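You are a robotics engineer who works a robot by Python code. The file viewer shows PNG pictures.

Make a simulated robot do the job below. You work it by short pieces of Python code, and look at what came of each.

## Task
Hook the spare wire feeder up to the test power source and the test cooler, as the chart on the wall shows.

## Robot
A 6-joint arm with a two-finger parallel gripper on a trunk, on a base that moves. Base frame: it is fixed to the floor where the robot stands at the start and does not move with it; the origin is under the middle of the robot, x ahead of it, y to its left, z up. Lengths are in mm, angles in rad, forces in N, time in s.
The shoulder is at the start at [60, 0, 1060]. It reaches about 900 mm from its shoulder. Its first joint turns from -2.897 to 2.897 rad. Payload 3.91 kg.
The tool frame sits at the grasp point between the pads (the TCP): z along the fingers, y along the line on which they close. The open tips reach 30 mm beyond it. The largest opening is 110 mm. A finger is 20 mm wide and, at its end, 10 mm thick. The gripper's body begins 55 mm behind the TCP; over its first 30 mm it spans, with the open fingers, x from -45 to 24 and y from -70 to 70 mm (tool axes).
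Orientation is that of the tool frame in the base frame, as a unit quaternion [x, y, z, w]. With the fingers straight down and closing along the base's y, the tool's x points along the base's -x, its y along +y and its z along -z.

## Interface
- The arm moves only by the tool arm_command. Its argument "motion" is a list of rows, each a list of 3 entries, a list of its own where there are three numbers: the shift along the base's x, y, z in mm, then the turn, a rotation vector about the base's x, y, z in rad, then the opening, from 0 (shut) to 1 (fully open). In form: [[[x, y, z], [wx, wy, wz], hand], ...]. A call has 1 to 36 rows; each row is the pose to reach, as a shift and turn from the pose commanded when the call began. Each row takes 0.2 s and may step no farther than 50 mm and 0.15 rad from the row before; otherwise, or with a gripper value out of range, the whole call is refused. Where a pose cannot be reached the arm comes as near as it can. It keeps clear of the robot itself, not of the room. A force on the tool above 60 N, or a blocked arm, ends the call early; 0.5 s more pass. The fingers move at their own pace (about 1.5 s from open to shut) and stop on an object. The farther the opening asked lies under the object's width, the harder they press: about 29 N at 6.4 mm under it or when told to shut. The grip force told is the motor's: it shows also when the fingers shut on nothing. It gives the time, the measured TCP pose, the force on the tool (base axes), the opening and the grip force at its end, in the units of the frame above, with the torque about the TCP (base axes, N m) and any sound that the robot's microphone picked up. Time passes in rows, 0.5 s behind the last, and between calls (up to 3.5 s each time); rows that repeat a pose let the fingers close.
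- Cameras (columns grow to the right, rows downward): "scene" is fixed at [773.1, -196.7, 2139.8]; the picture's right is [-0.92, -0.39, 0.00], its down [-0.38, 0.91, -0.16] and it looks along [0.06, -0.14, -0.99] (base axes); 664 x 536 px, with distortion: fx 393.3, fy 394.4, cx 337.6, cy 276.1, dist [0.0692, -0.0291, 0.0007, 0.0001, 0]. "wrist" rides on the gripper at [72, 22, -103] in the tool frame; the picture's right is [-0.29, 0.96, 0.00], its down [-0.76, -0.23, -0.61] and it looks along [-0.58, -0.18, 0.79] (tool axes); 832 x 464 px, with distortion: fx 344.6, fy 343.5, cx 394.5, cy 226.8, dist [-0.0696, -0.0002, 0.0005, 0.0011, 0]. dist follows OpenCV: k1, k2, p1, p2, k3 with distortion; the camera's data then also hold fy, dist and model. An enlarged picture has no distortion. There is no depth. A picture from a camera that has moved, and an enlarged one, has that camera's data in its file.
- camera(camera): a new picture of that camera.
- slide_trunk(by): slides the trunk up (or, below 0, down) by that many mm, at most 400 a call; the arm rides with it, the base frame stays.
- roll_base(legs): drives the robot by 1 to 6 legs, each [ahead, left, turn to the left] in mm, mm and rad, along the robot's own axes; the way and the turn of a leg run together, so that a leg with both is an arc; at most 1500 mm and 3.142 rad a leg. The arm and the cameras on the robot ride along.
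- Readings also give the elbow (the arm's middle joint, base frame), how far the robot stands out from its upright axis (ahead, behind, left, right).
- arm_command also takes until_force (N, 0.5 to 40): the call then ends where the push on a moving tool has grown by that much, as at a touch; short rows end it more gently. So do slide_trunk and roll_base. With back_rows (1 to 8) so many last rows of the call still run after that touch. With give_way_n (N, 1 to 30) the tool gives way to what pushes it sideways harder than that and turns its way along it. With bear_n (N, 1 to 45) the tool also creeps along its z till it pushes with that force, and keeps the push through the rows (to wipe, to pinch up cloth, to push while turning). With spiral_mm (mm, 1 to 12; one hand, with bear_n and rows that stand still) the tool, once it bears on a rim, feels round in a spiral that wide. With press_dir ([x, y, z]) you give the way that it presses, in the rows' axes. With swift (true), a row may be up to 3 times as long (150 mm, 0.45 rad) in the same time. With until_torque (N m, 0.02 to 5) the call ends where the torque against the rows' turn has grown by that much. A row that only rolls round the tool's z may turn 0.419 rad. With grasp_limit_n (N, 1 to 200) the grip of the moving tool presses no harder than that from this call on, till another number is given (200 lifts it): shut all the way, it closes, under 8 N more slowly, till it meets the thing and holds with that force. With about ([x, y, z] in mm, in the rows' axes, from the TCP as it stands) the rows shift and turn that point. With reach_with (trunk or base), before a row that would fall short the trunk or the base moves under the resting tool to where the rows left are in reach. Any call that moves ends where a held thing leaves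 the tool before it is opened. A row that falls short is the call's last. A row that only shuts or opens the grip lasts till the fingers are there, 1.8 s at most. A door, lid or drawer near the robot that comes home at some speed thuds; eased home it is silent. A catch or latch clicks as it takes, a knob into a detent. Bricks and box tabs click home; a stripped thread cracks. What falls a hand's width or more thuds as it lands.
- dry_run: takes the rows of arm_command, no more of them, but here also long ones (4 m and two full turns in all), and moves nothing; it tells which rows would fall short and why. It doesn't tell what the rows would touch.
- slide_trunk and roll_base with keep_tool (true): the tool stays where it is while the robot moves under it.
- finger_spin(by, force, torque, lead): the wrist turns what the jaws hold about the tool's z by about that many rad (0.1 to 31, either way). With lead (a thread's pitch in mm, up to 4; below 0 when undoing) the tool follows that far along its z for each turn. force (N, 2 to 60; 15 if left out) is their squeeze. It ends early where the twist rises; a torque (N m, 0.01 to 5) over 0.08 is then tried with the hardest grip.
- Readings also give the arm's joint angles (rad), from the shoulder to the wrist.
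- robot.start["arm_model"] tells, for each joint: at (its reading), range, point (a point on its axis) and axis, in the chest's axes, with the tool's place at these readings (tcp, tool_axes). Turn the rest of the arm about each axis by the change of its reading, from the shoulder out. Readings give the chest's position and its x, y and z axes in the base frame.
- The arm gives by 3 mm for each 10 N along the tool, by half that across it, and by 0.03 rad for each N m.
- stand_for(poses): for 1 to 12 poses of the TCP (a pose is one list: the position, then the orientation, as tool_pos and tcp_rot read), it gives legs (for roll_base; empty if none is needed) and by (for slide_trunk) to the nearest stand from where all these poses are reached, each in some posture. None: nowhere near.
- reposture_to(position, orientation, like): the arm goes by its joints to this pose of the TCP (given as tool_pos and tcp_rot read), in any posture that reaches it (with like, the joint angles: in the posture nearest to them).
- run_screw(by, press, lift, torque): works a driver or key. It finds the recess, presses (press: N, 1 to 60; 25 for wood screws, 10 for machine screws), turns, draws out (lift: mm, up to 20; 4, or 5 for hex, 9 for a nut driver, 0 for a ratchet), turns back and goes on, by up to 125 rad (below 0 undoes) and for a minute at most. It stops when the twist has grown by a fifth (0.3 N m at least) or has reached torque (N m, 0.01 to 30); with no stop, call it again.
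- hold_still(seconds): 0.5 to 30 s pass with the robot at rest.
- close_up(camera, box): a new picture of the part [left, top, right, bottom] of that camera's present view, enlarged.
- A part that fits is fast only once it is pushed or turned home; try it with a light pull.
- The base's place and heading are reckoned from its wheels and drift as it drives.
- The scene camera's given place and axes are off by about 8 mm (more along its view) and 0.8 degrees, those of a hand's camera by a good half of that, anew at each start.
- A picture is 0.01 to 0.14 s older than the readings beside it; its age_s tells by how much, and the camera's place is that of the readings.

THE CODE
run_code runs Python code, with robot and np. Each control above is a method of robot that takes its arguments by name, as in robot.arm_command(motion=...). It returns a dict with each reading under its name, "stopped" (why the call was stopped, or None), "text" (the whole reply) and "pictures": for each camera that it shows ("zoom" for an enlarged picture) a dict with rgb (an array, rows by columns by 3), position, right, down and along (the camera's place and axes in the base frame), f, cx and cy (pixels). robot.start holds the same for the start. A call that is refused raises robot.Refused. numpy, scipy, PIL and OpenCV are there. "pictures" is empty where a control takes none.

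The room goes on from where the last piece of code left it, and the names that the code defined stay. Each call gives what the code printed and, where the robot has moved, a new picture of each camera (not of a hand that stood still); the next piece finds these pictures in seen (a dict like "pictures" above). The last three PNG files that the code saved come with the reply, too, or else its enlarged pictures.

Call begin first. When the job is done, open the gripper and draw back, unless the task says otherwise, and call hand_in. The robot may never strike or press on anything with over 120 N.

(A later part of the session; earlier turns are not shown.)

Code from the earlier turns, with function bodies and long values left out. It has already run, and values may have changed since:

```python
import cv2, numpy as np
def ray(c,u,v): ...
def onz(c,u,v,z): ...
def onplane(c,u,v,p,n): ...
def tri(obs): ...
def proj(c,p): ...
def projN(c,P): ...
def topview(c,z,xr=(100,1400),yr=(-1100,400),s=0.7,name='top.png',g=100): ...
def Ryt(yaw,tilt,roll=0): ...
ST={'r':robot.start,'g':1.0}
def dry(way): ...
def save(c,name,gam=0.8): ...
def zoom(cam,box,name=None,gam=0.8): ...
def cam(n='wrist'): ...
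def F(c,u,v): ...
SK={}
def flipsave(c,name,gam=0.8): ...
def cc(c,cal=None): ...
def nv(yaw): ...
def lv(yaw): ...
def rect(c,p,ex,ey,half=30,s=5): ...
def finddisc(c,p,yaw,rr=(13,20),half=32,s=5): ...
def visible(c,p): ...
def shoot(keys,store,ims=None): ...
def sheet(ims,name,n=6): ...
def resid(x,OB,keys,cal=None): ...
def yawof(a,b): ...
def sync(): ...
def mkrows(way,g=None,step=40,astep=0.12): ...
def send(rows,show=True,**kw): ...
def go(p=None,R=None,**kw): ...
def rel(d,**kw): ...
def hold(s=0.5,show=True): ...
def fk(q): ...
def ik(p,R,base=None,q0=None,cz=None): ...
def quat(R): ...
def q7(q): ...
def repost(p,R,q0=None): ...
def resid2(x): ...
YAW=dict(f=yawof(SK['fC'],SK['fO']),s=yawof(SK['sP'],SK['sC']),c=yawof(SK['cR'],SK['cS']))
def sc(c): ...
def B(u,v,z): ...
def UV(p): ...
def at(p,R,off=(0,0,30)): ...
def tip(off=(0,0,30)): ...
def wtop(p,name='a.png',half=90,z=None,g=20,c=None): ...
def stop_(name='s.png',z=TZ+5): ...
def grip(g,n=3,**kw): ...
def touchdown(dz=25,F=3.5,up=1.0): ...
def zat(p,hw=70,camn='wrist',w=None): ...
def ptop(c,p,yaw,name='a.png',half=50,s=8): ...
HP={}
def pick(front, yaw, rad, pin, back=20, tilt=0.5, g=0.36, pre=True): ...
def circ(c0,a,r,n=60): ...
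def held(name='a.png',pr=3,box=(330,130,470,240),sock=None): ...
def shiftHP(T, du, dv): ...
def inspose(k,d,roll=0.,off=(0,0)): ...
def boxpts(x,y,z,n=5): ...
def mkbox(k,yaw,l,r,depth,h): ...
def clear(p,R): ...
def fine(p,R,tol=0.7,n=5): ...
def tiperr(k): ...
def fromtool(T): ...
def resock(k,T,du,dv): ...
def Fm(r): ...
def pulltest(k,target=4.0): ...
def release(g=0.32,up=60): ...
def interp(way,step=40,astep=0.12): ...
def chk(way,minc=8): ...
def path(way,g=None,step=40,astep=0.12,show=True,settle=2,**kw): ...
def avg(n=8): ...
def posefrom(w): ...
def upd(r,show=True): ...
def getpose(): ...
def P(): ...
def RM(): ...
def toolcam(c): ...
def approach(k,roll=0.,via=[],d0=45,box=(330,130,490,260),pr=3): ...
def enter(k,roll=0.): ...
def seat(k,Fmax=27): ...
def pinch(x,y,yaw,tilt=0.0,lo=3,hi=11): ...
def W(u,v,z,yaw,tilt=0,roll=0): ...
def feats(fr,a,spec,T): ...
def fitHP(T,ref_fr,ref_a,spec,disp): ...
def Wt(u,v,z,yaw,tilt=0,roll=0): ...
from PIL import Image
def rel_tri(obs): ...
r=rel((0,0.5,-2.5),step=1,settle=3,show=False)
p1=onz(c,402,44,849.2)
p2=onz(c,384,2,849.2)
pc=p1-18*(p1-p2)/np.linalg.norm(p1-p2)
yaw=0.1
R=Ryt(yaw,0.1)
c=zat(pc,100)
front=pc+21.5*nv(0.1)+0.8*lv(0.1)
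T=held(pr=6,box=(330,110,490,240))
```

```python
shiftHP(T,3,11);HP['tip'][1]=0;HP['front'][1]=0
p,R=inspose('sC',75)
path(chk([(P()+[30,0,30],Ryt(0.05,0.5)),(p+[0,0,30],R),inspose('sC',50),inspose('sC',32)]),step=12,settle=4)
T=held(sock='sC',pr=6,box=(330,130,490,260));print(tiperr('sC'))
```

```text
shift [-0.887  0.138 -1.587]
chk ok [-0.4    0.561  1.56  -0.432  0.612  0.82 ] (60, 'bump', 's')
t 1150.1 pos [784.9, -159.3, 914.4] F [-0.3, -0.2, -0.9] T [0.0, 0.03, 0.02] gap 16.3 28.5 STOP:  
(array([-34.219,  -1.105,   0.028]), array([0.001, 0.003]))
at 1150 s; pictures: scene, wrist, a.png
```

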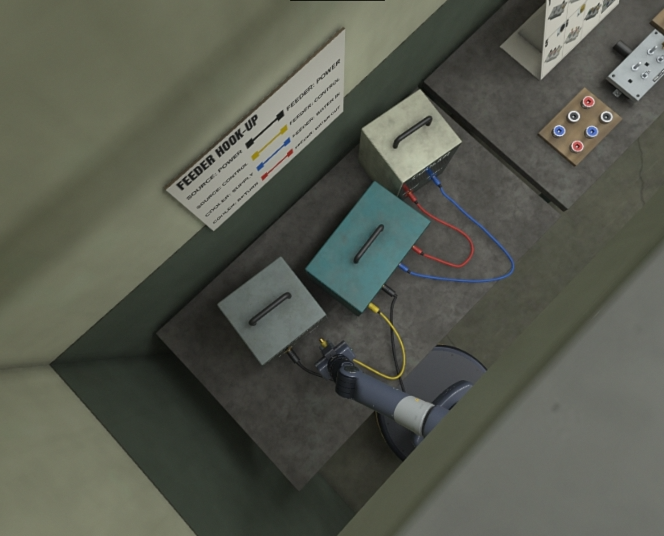

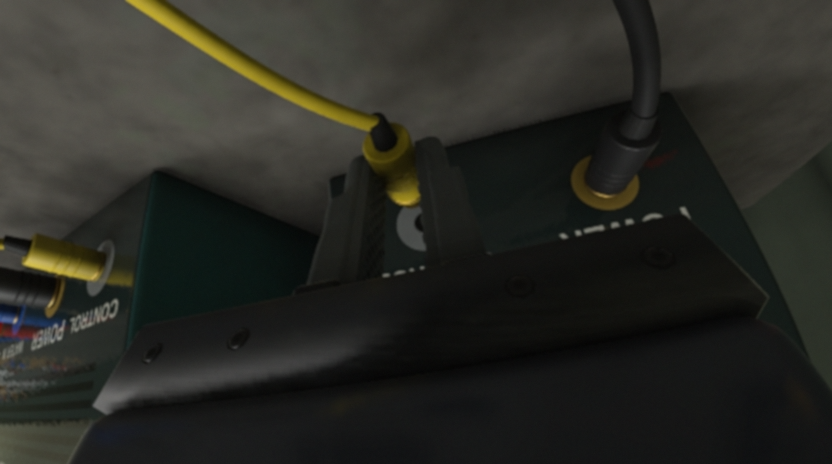

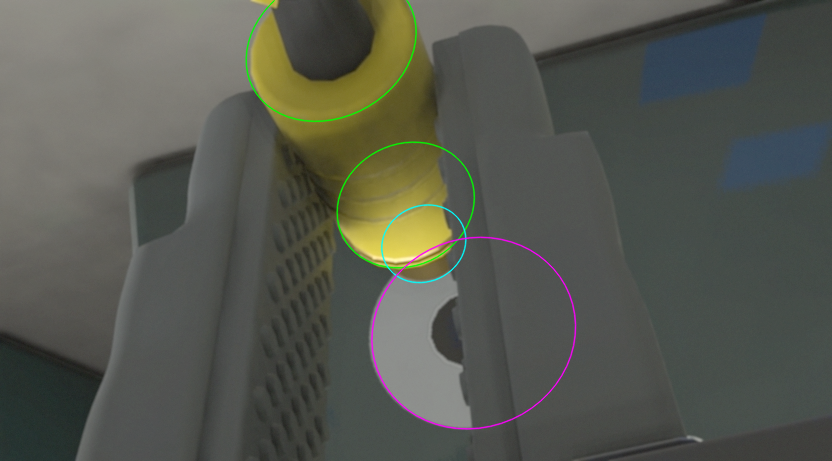

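```python
resock('sC',T,-2,0)
path(chk([inspose('sC',8)]),step=6,settle=3,show=False)
k='sC';n=nv(YAW['s'])
fine(*inspose(k,4),tol=0.6,n=5);print(tiperr(k))
r=rel(n*18,step=1.5,until_force=8,settle=0);print(tiperr(k))
hold(0.6);print(Fm(ST['r']))
T=held(sock='sC',pr=6,box=(330,130,490,260))
c=zat(SK['sC'],16,'scene');save(c,'b.png',0.7)
```

```text
socket moved [-0.158 -0.284 -0.081] (np.float64(471.1338798708424), np.float64(329.9073794277533))
chk ok [-0.373  0.608  1.484 -0.4    0.63   0.763] (36, 'bump', 's')
fine 4 [ 1.04   0.424 -0.076]
(array([-4.712, -0.989,  0.063]), array([ 0.001, -0.   ]))
t 1159.2 pos [821.7, -178.4, 914.8] F [-0.2, 0.4, -1.1] T [0.04, 0.0, 0.04] gap 16.3 28.6 STOP: stopped in row 12: the force on the tool changed by as much  
STOPPED stopped in row 12: the force on the tool changed by as much as was asked; the commanded pose now lies on the row's line, as far along as the tool got [821.7, -178.4, 914.8] [-0.2, 0.4, -1.1]
(array([ 7.367,  0.237, -1.365]), array([-0.002, -0.005]))
t 1159.8 pos [821.7, -178.5, 914.8] F [-1.3, 2.0, 1.9] T [0.0, -0.05, 0.06] gap 16.3 29.5 STOP:  
[-0.96  1.81  0.72]
at 1160 s; pictures: scene, wrist, a.png, b.png
```

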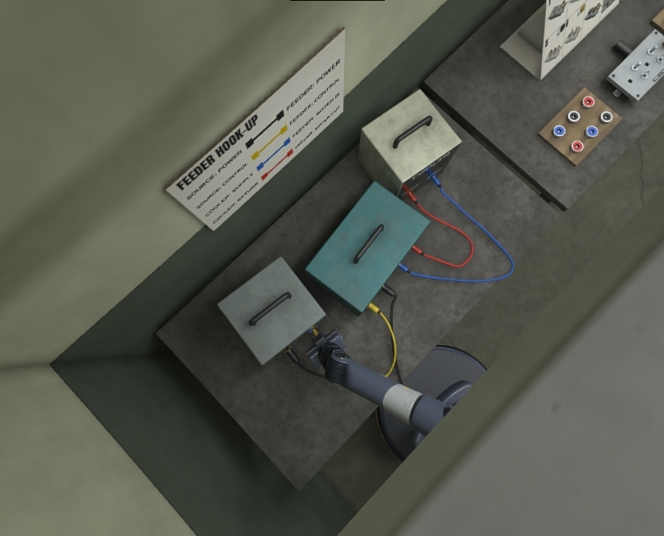

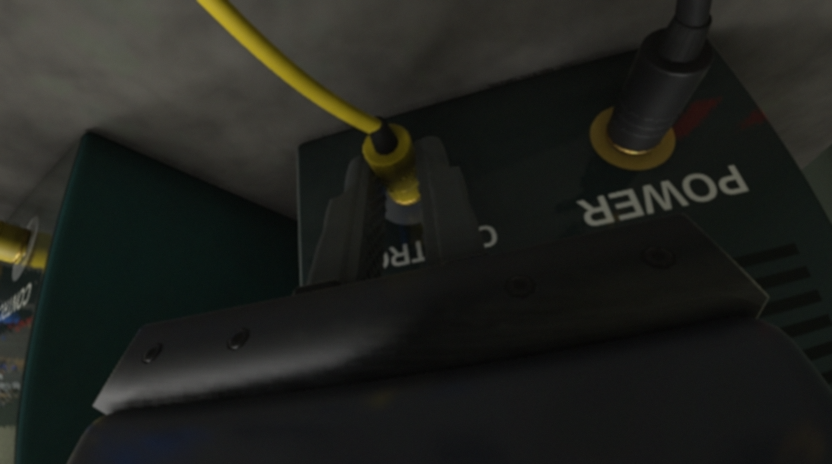

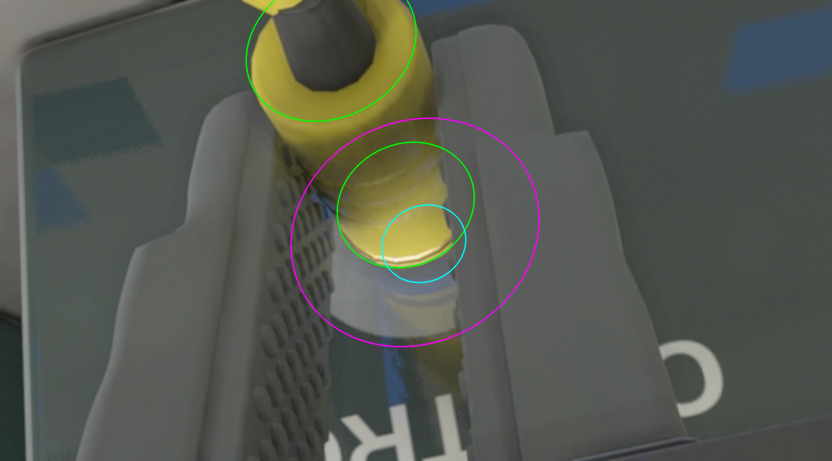

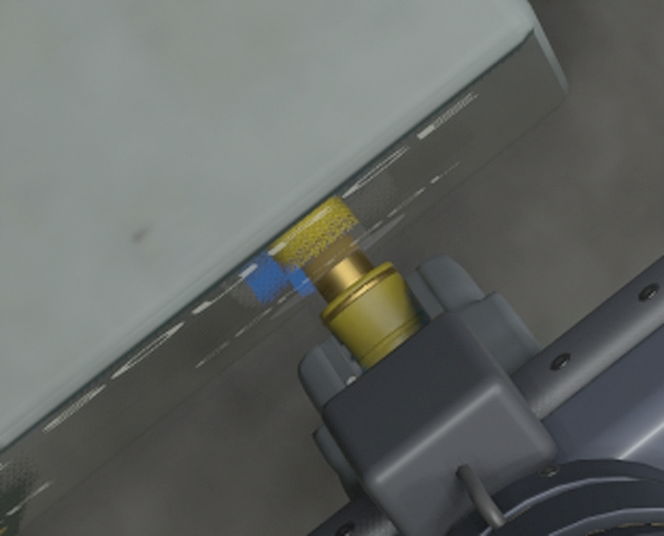

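```python
s=seat('sC',30);print('snap',s)
c=zat(SK['sC'],16,'scene');save(c,'a.png',0.7)
if s:
    pulltest('sC',5)
    c=zat(SK['sC'],16,'scene');save(c,'b.png',0.7)
```

```text
[ 6.583  0.268 -2.022] Fn -3.5 [-2.82  2.14 -0.28] [0.04, 0.02, 0.02] 16.3 None
[ 7.472 -0.044  0.489] Fn -9.8 [-7.4   6.78  2.16] [0.12, 0.1, 0.04] 16.3 None
[ 7.917 -0.185  0.483] Fn -13.0 [-10.07   8.55  -0.18] [0.16, 0.22, 0.09] 16.3 None
[ 9.081 -0.514 -2.147] Fn -15.4 [-13.25   7.91   1.69] [0.16, 0.22, 0.0] 16.3 None
  >> heard: snap
[12.836 -0.452 -0.81 ] Fn -12.6 [-9.77  8.28  0.18] [0.22, 0.19, 0.08] 16.3 snap
snap True
pull -7.8 [-5.27  6.66 -0.92] [12.172 -0.304 -0.765] None
pull -0.8 [ 1.2   3.81 -0.98] [12.866  1.118 -0.841] None
pull 2.7 [ 4.35  2.29 -0.75] [12.198  0.256  0.571] None
pull 6.4 [ 8.01  1.3  -1.36] [12.225  0.268 -0.851] None
relaxed [ 2.45  1.91 -0.94] [13.404 -1.003 -0.329]
at 1170 s; pictures: scene, wrist, a.png, b.png
```

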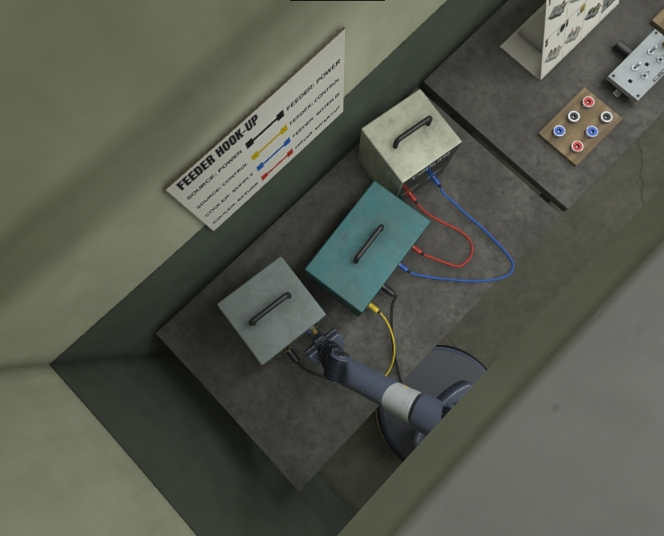

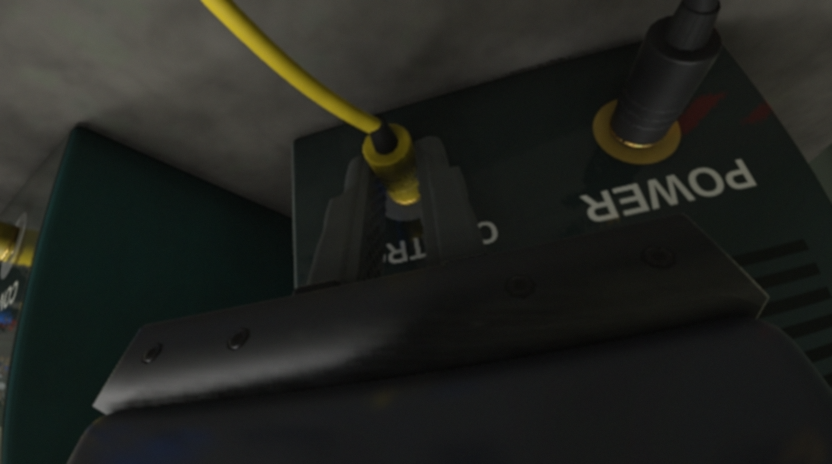

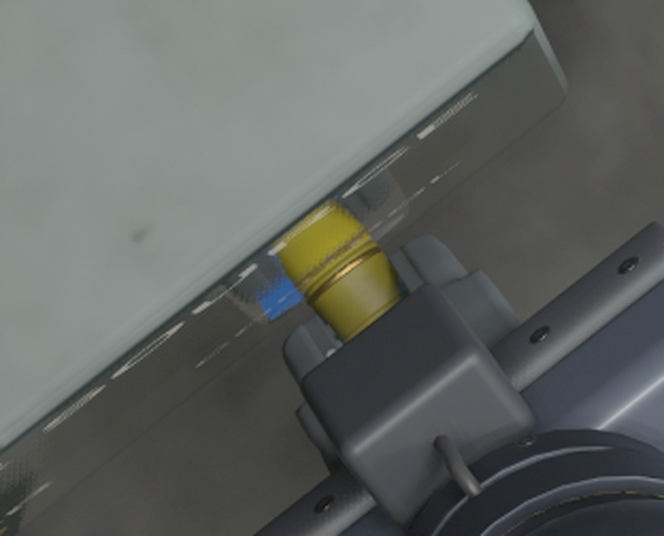

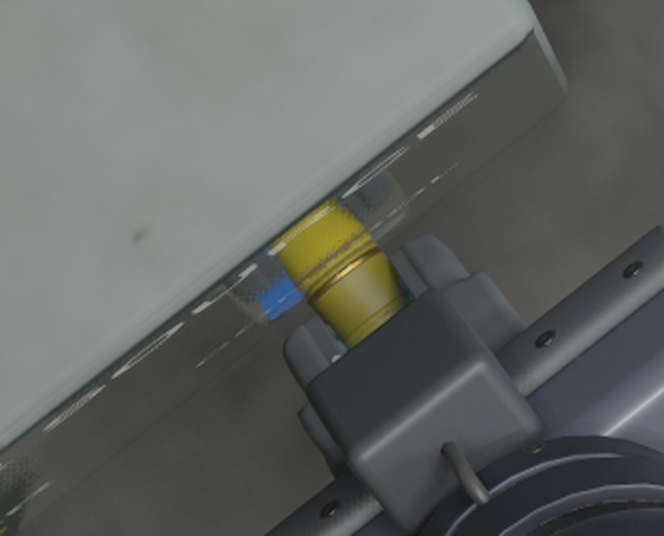

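```python
release(0.36,70)
path(chk([(P()+[-40,15,50],RM()),Wt(690,120,1060,-0.45,0.35)]),step=20,settle=4,g=0.8)
w=cam()
c=zat((SK['sC']+SK['sP'])/2,130,w=w);save(c,'a.png',0.6)
c=zat((SK['fC']+SK['fP'])/2,130,w=w);save(c,'b.png',0.6)
stop_()
```

```text
t 1171.2 pos [825.4, -181.6, 914.7] F [0.3, -0.4, 0.2] T [0.01, 0.0, -0.03] gap 39.4 0.1 STOP:  
t 1172.9 pos [794.7, -165.1, 975.1] F [-0.2, 1.0, -0.1] T [0.02, -0.03, 0.01] gap 39.4 0.0 STOP:  
chk ok [-0.381  0.173  1.553 -0.165  1.102  0.493] (65, 'bump', 's')
t 1175.6 pos [684.6, -150.8, 1059.6] F [-0.7, 0.4, -0.7] T [-0.01, -0.03, 0.03] gap 87.8 0.0 STOP:
at 1176 s; pictures: scene, wrist, a.png, b.png, s.png
```

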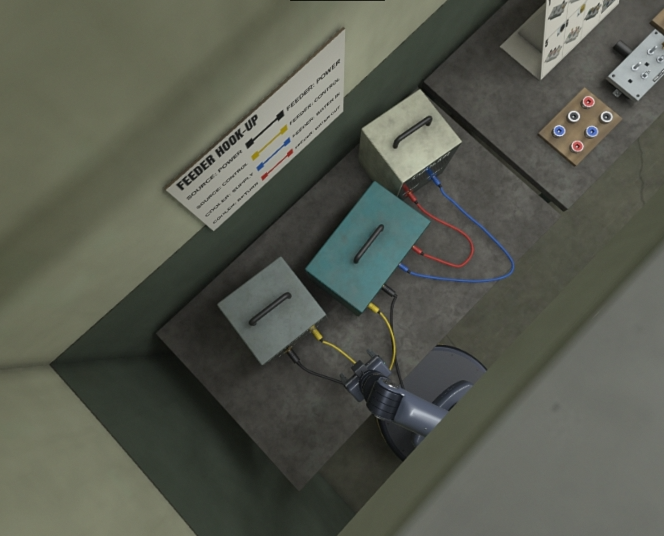

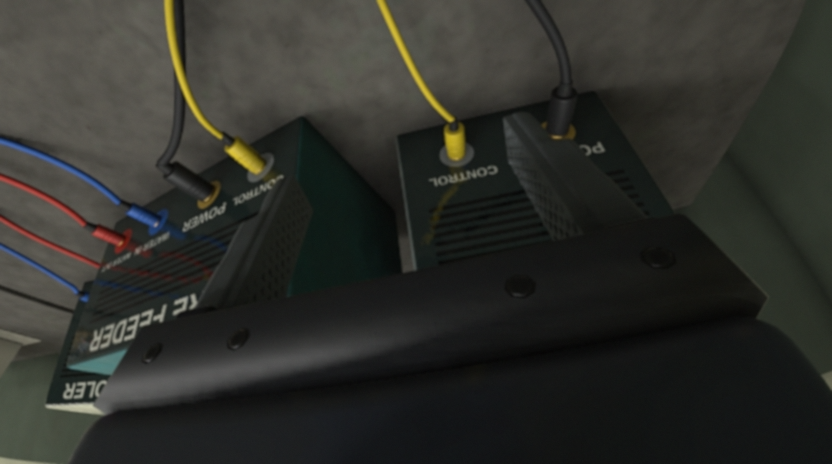

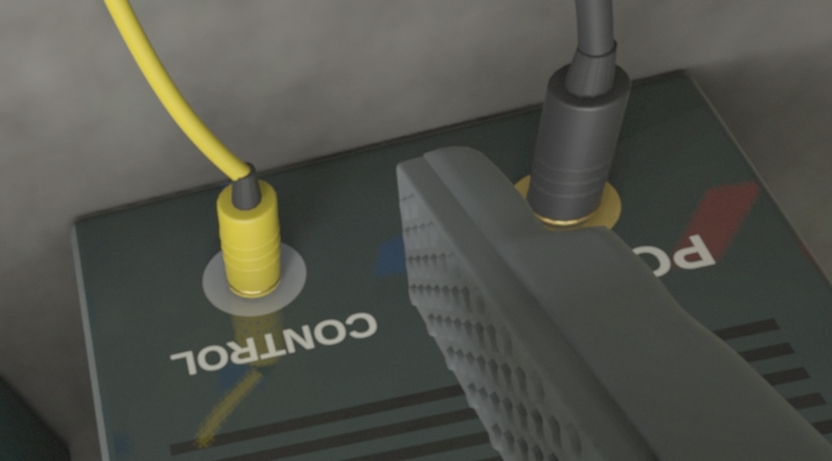

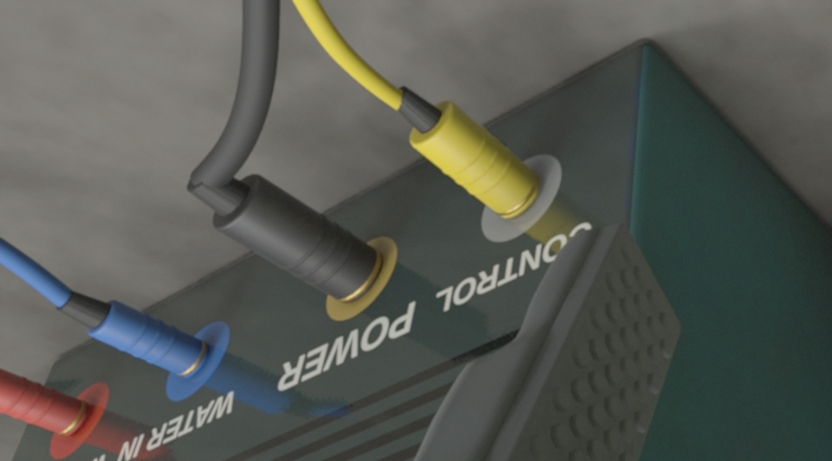

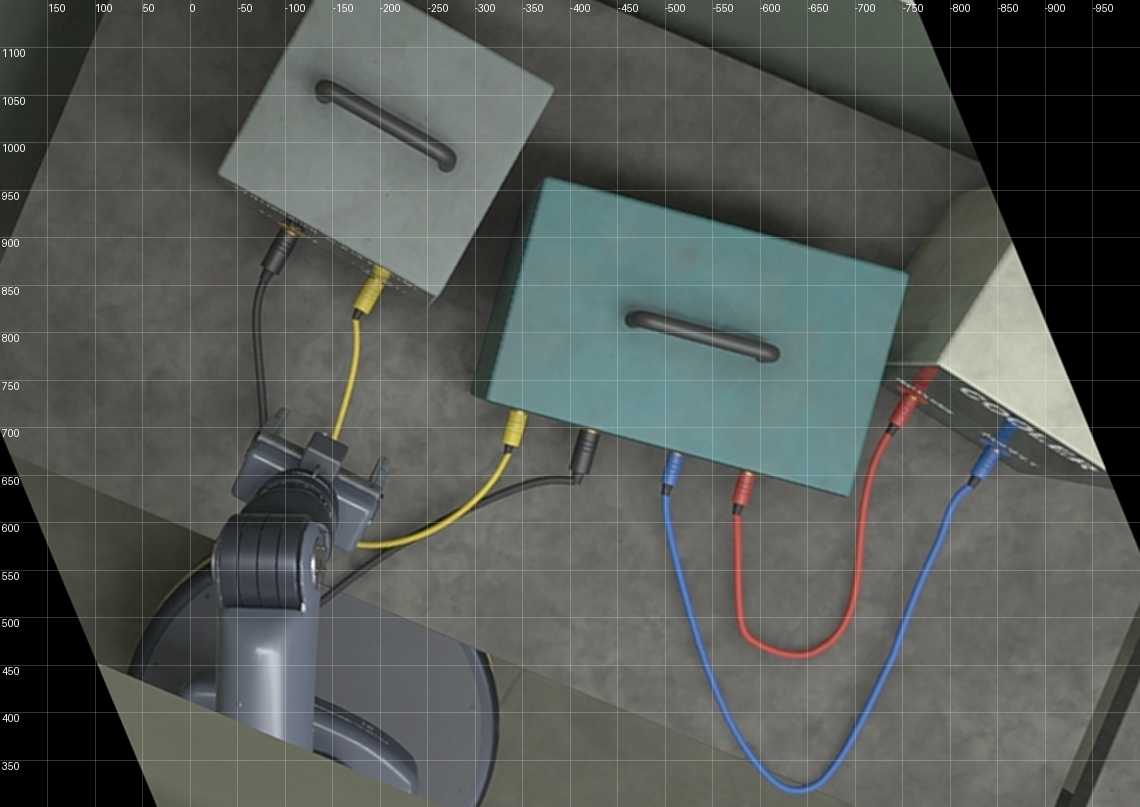

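```python
path(chk([Wt(640,60,1160,-0.45,0.35),Wt(640,-330,1160,-0.6,0.3),Wt(660,-400,1090,-0.7,0.3)]),step=25,settle=4,g=1.0)
w=cam()
c=zat((SK['cS']+SK['cR'])/2,110,w=w);save(c,'a.png',0.6)
c=zat((SK['fI']+SK['fO'])/2,110,w=w);save(c,'b.png',0.6)
zoom('scene',[160,20,360,240],'c.png')
```

```text
chk ok [ 0.862  0.514  1.013  0.159  1.36  -0.565] (148, 'body', 'f')
t 1182.7 pos [460.8, -621.2, 1093.5] F [0.2, 0.1, 0.1] T [0.03, 0.0, -0.04] gap 109.7 0.1 STOP:
at 1183 s; pictures: scene, wrist, a.png, b.png, c.png
```

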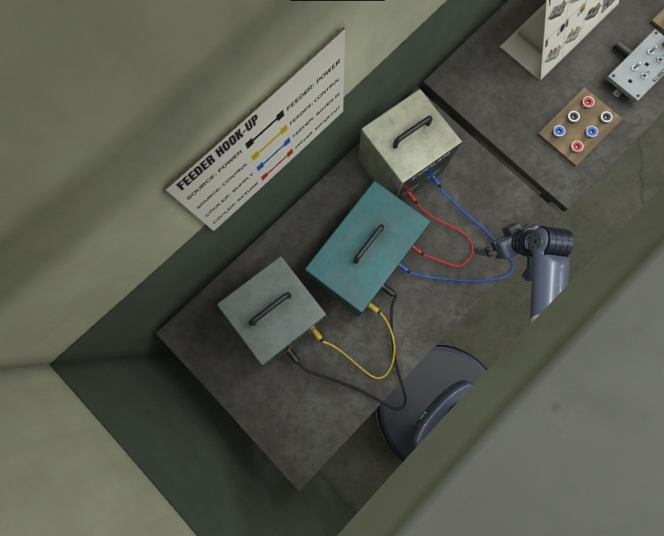

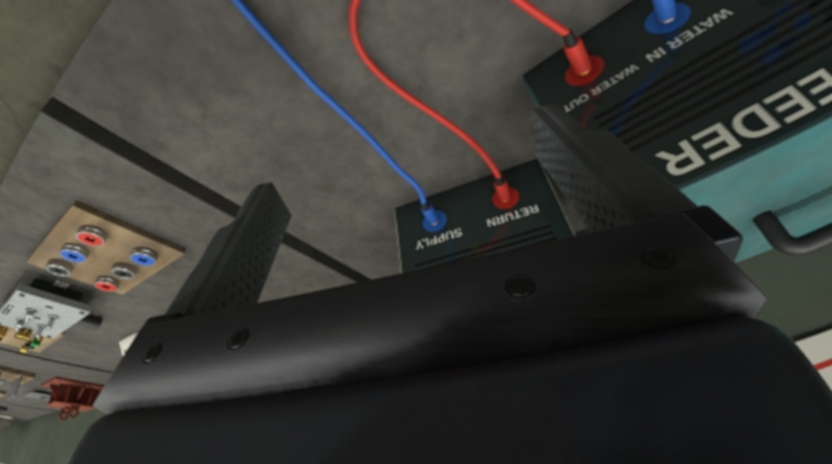

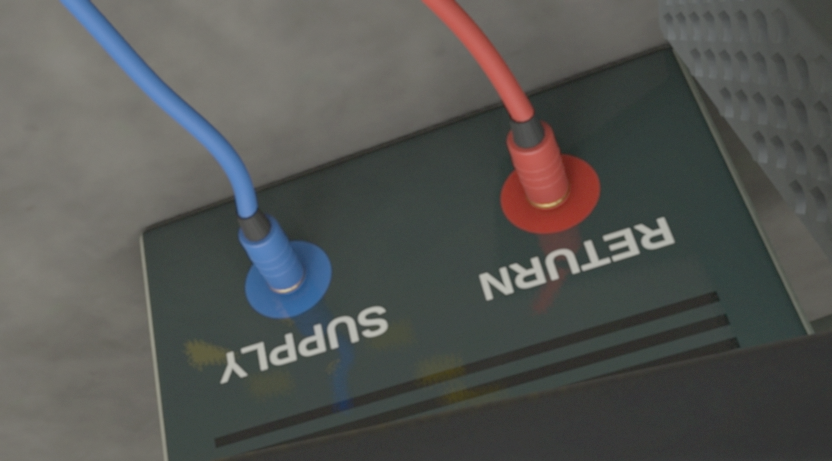

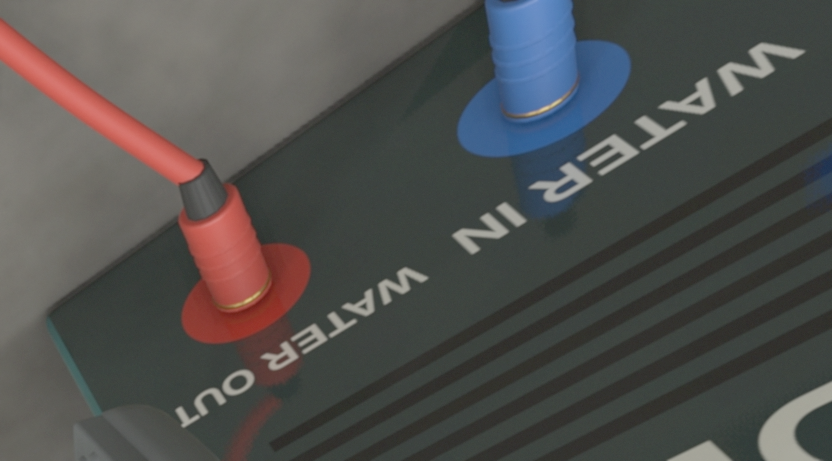

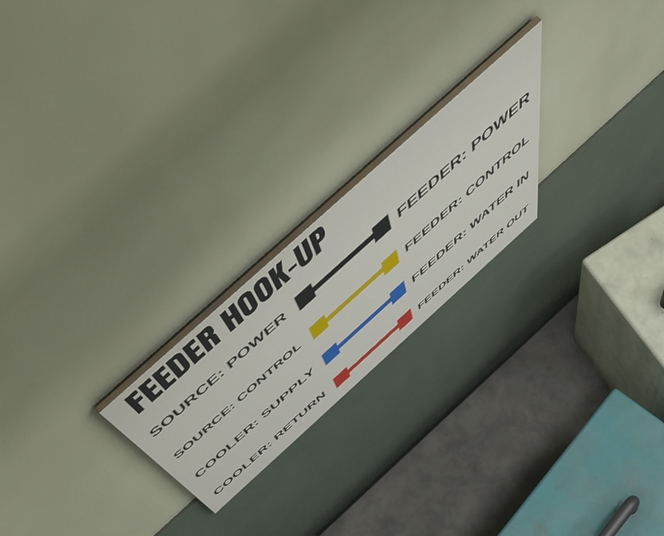

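```python
path(chk([Wt(600,-380,1220,-0.7,0.3),Wt(520,-330,1280,-0.7,0.3)]),step=25,settle=4,g=1.0)
r=hold(5)
a=robot.start['pictures']['scene']['rgb'];b=cam('scene')['rgb']
Image.fromarray(np.hstack([a,b])).save('a.png')
Image.fromarray(((a.astype(int)+b)//2).astype('u1')).resize((1328,1072)).save('b.png')
```

```text
chk ok [ 1.037  0.209  0.831  0.207  1.868 -0.643] (202, 'body', 'f')
t 1185.8 pos [356.1, -500.6, 1280.8] F [0.1, -0.8, -0.1] T [-0.01, 0.0, 0.02] gap 109.7 0.0 STOP:  
t 1190.8 pos [356.1, -500.7, 1280.7] F [0.8, -0.7, 0.6] T [-0.02, 0.01, 0.03] gap 109.7 0.0 STOP:
at 1191 s; pictures: scene, wrist, a.png, b.png
```

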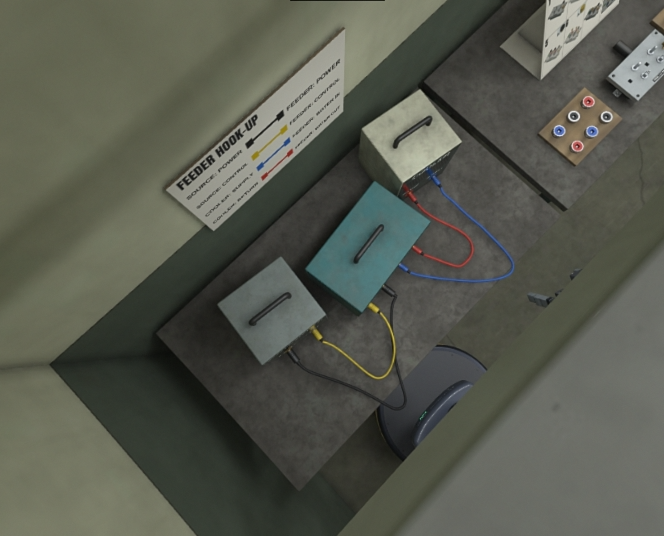

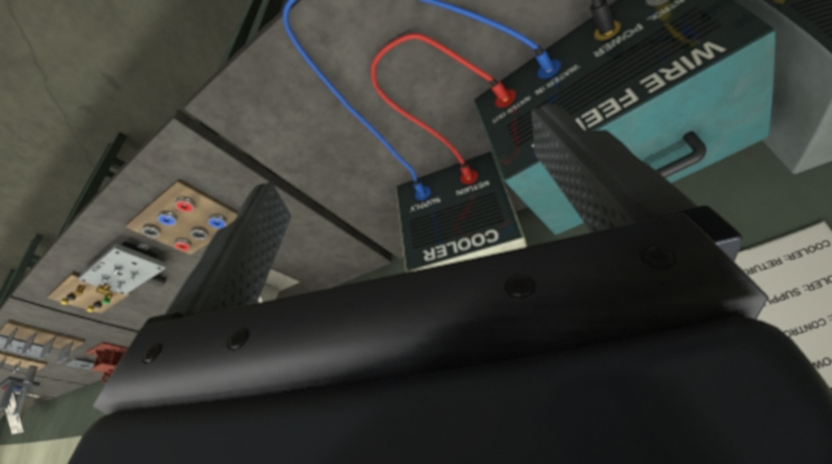

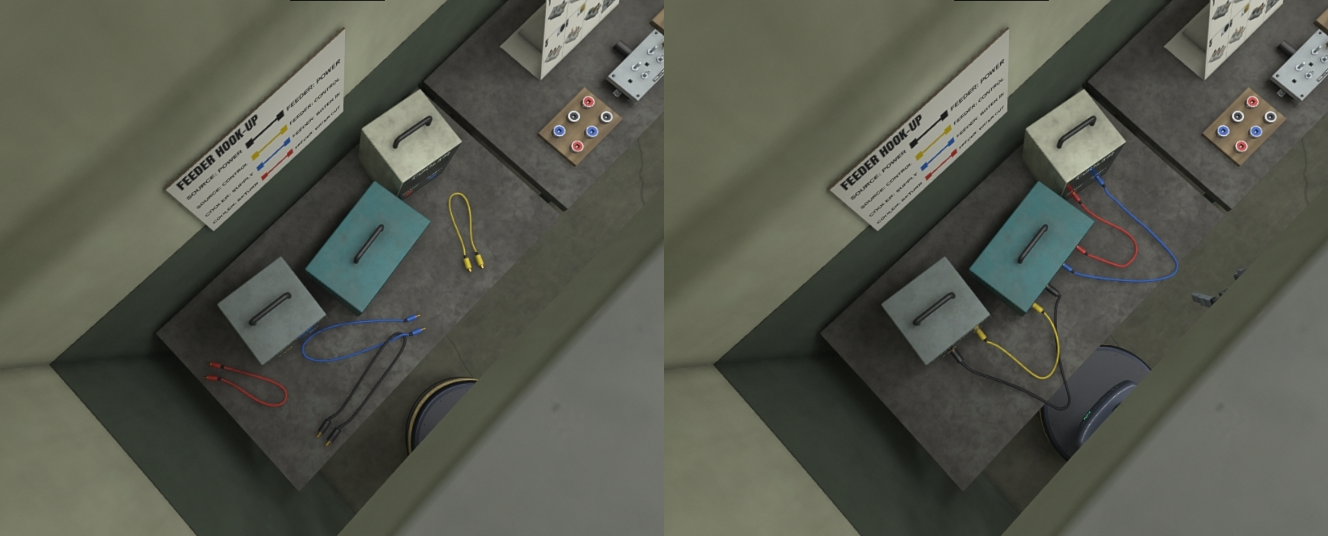

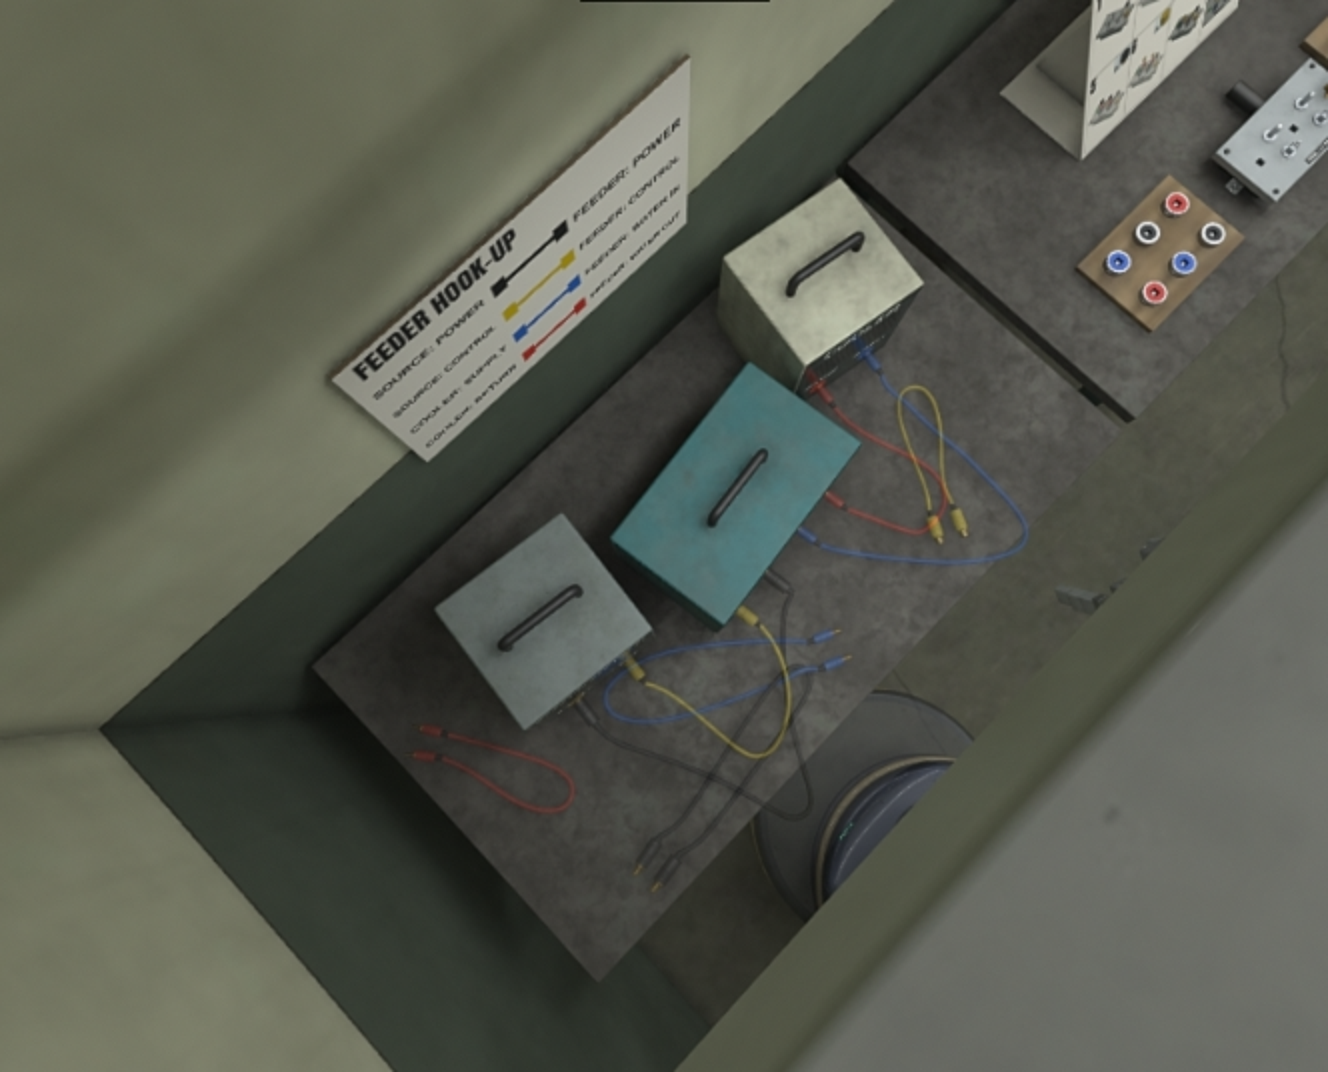

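Request:
hand_in()

```text
Handed in.
```

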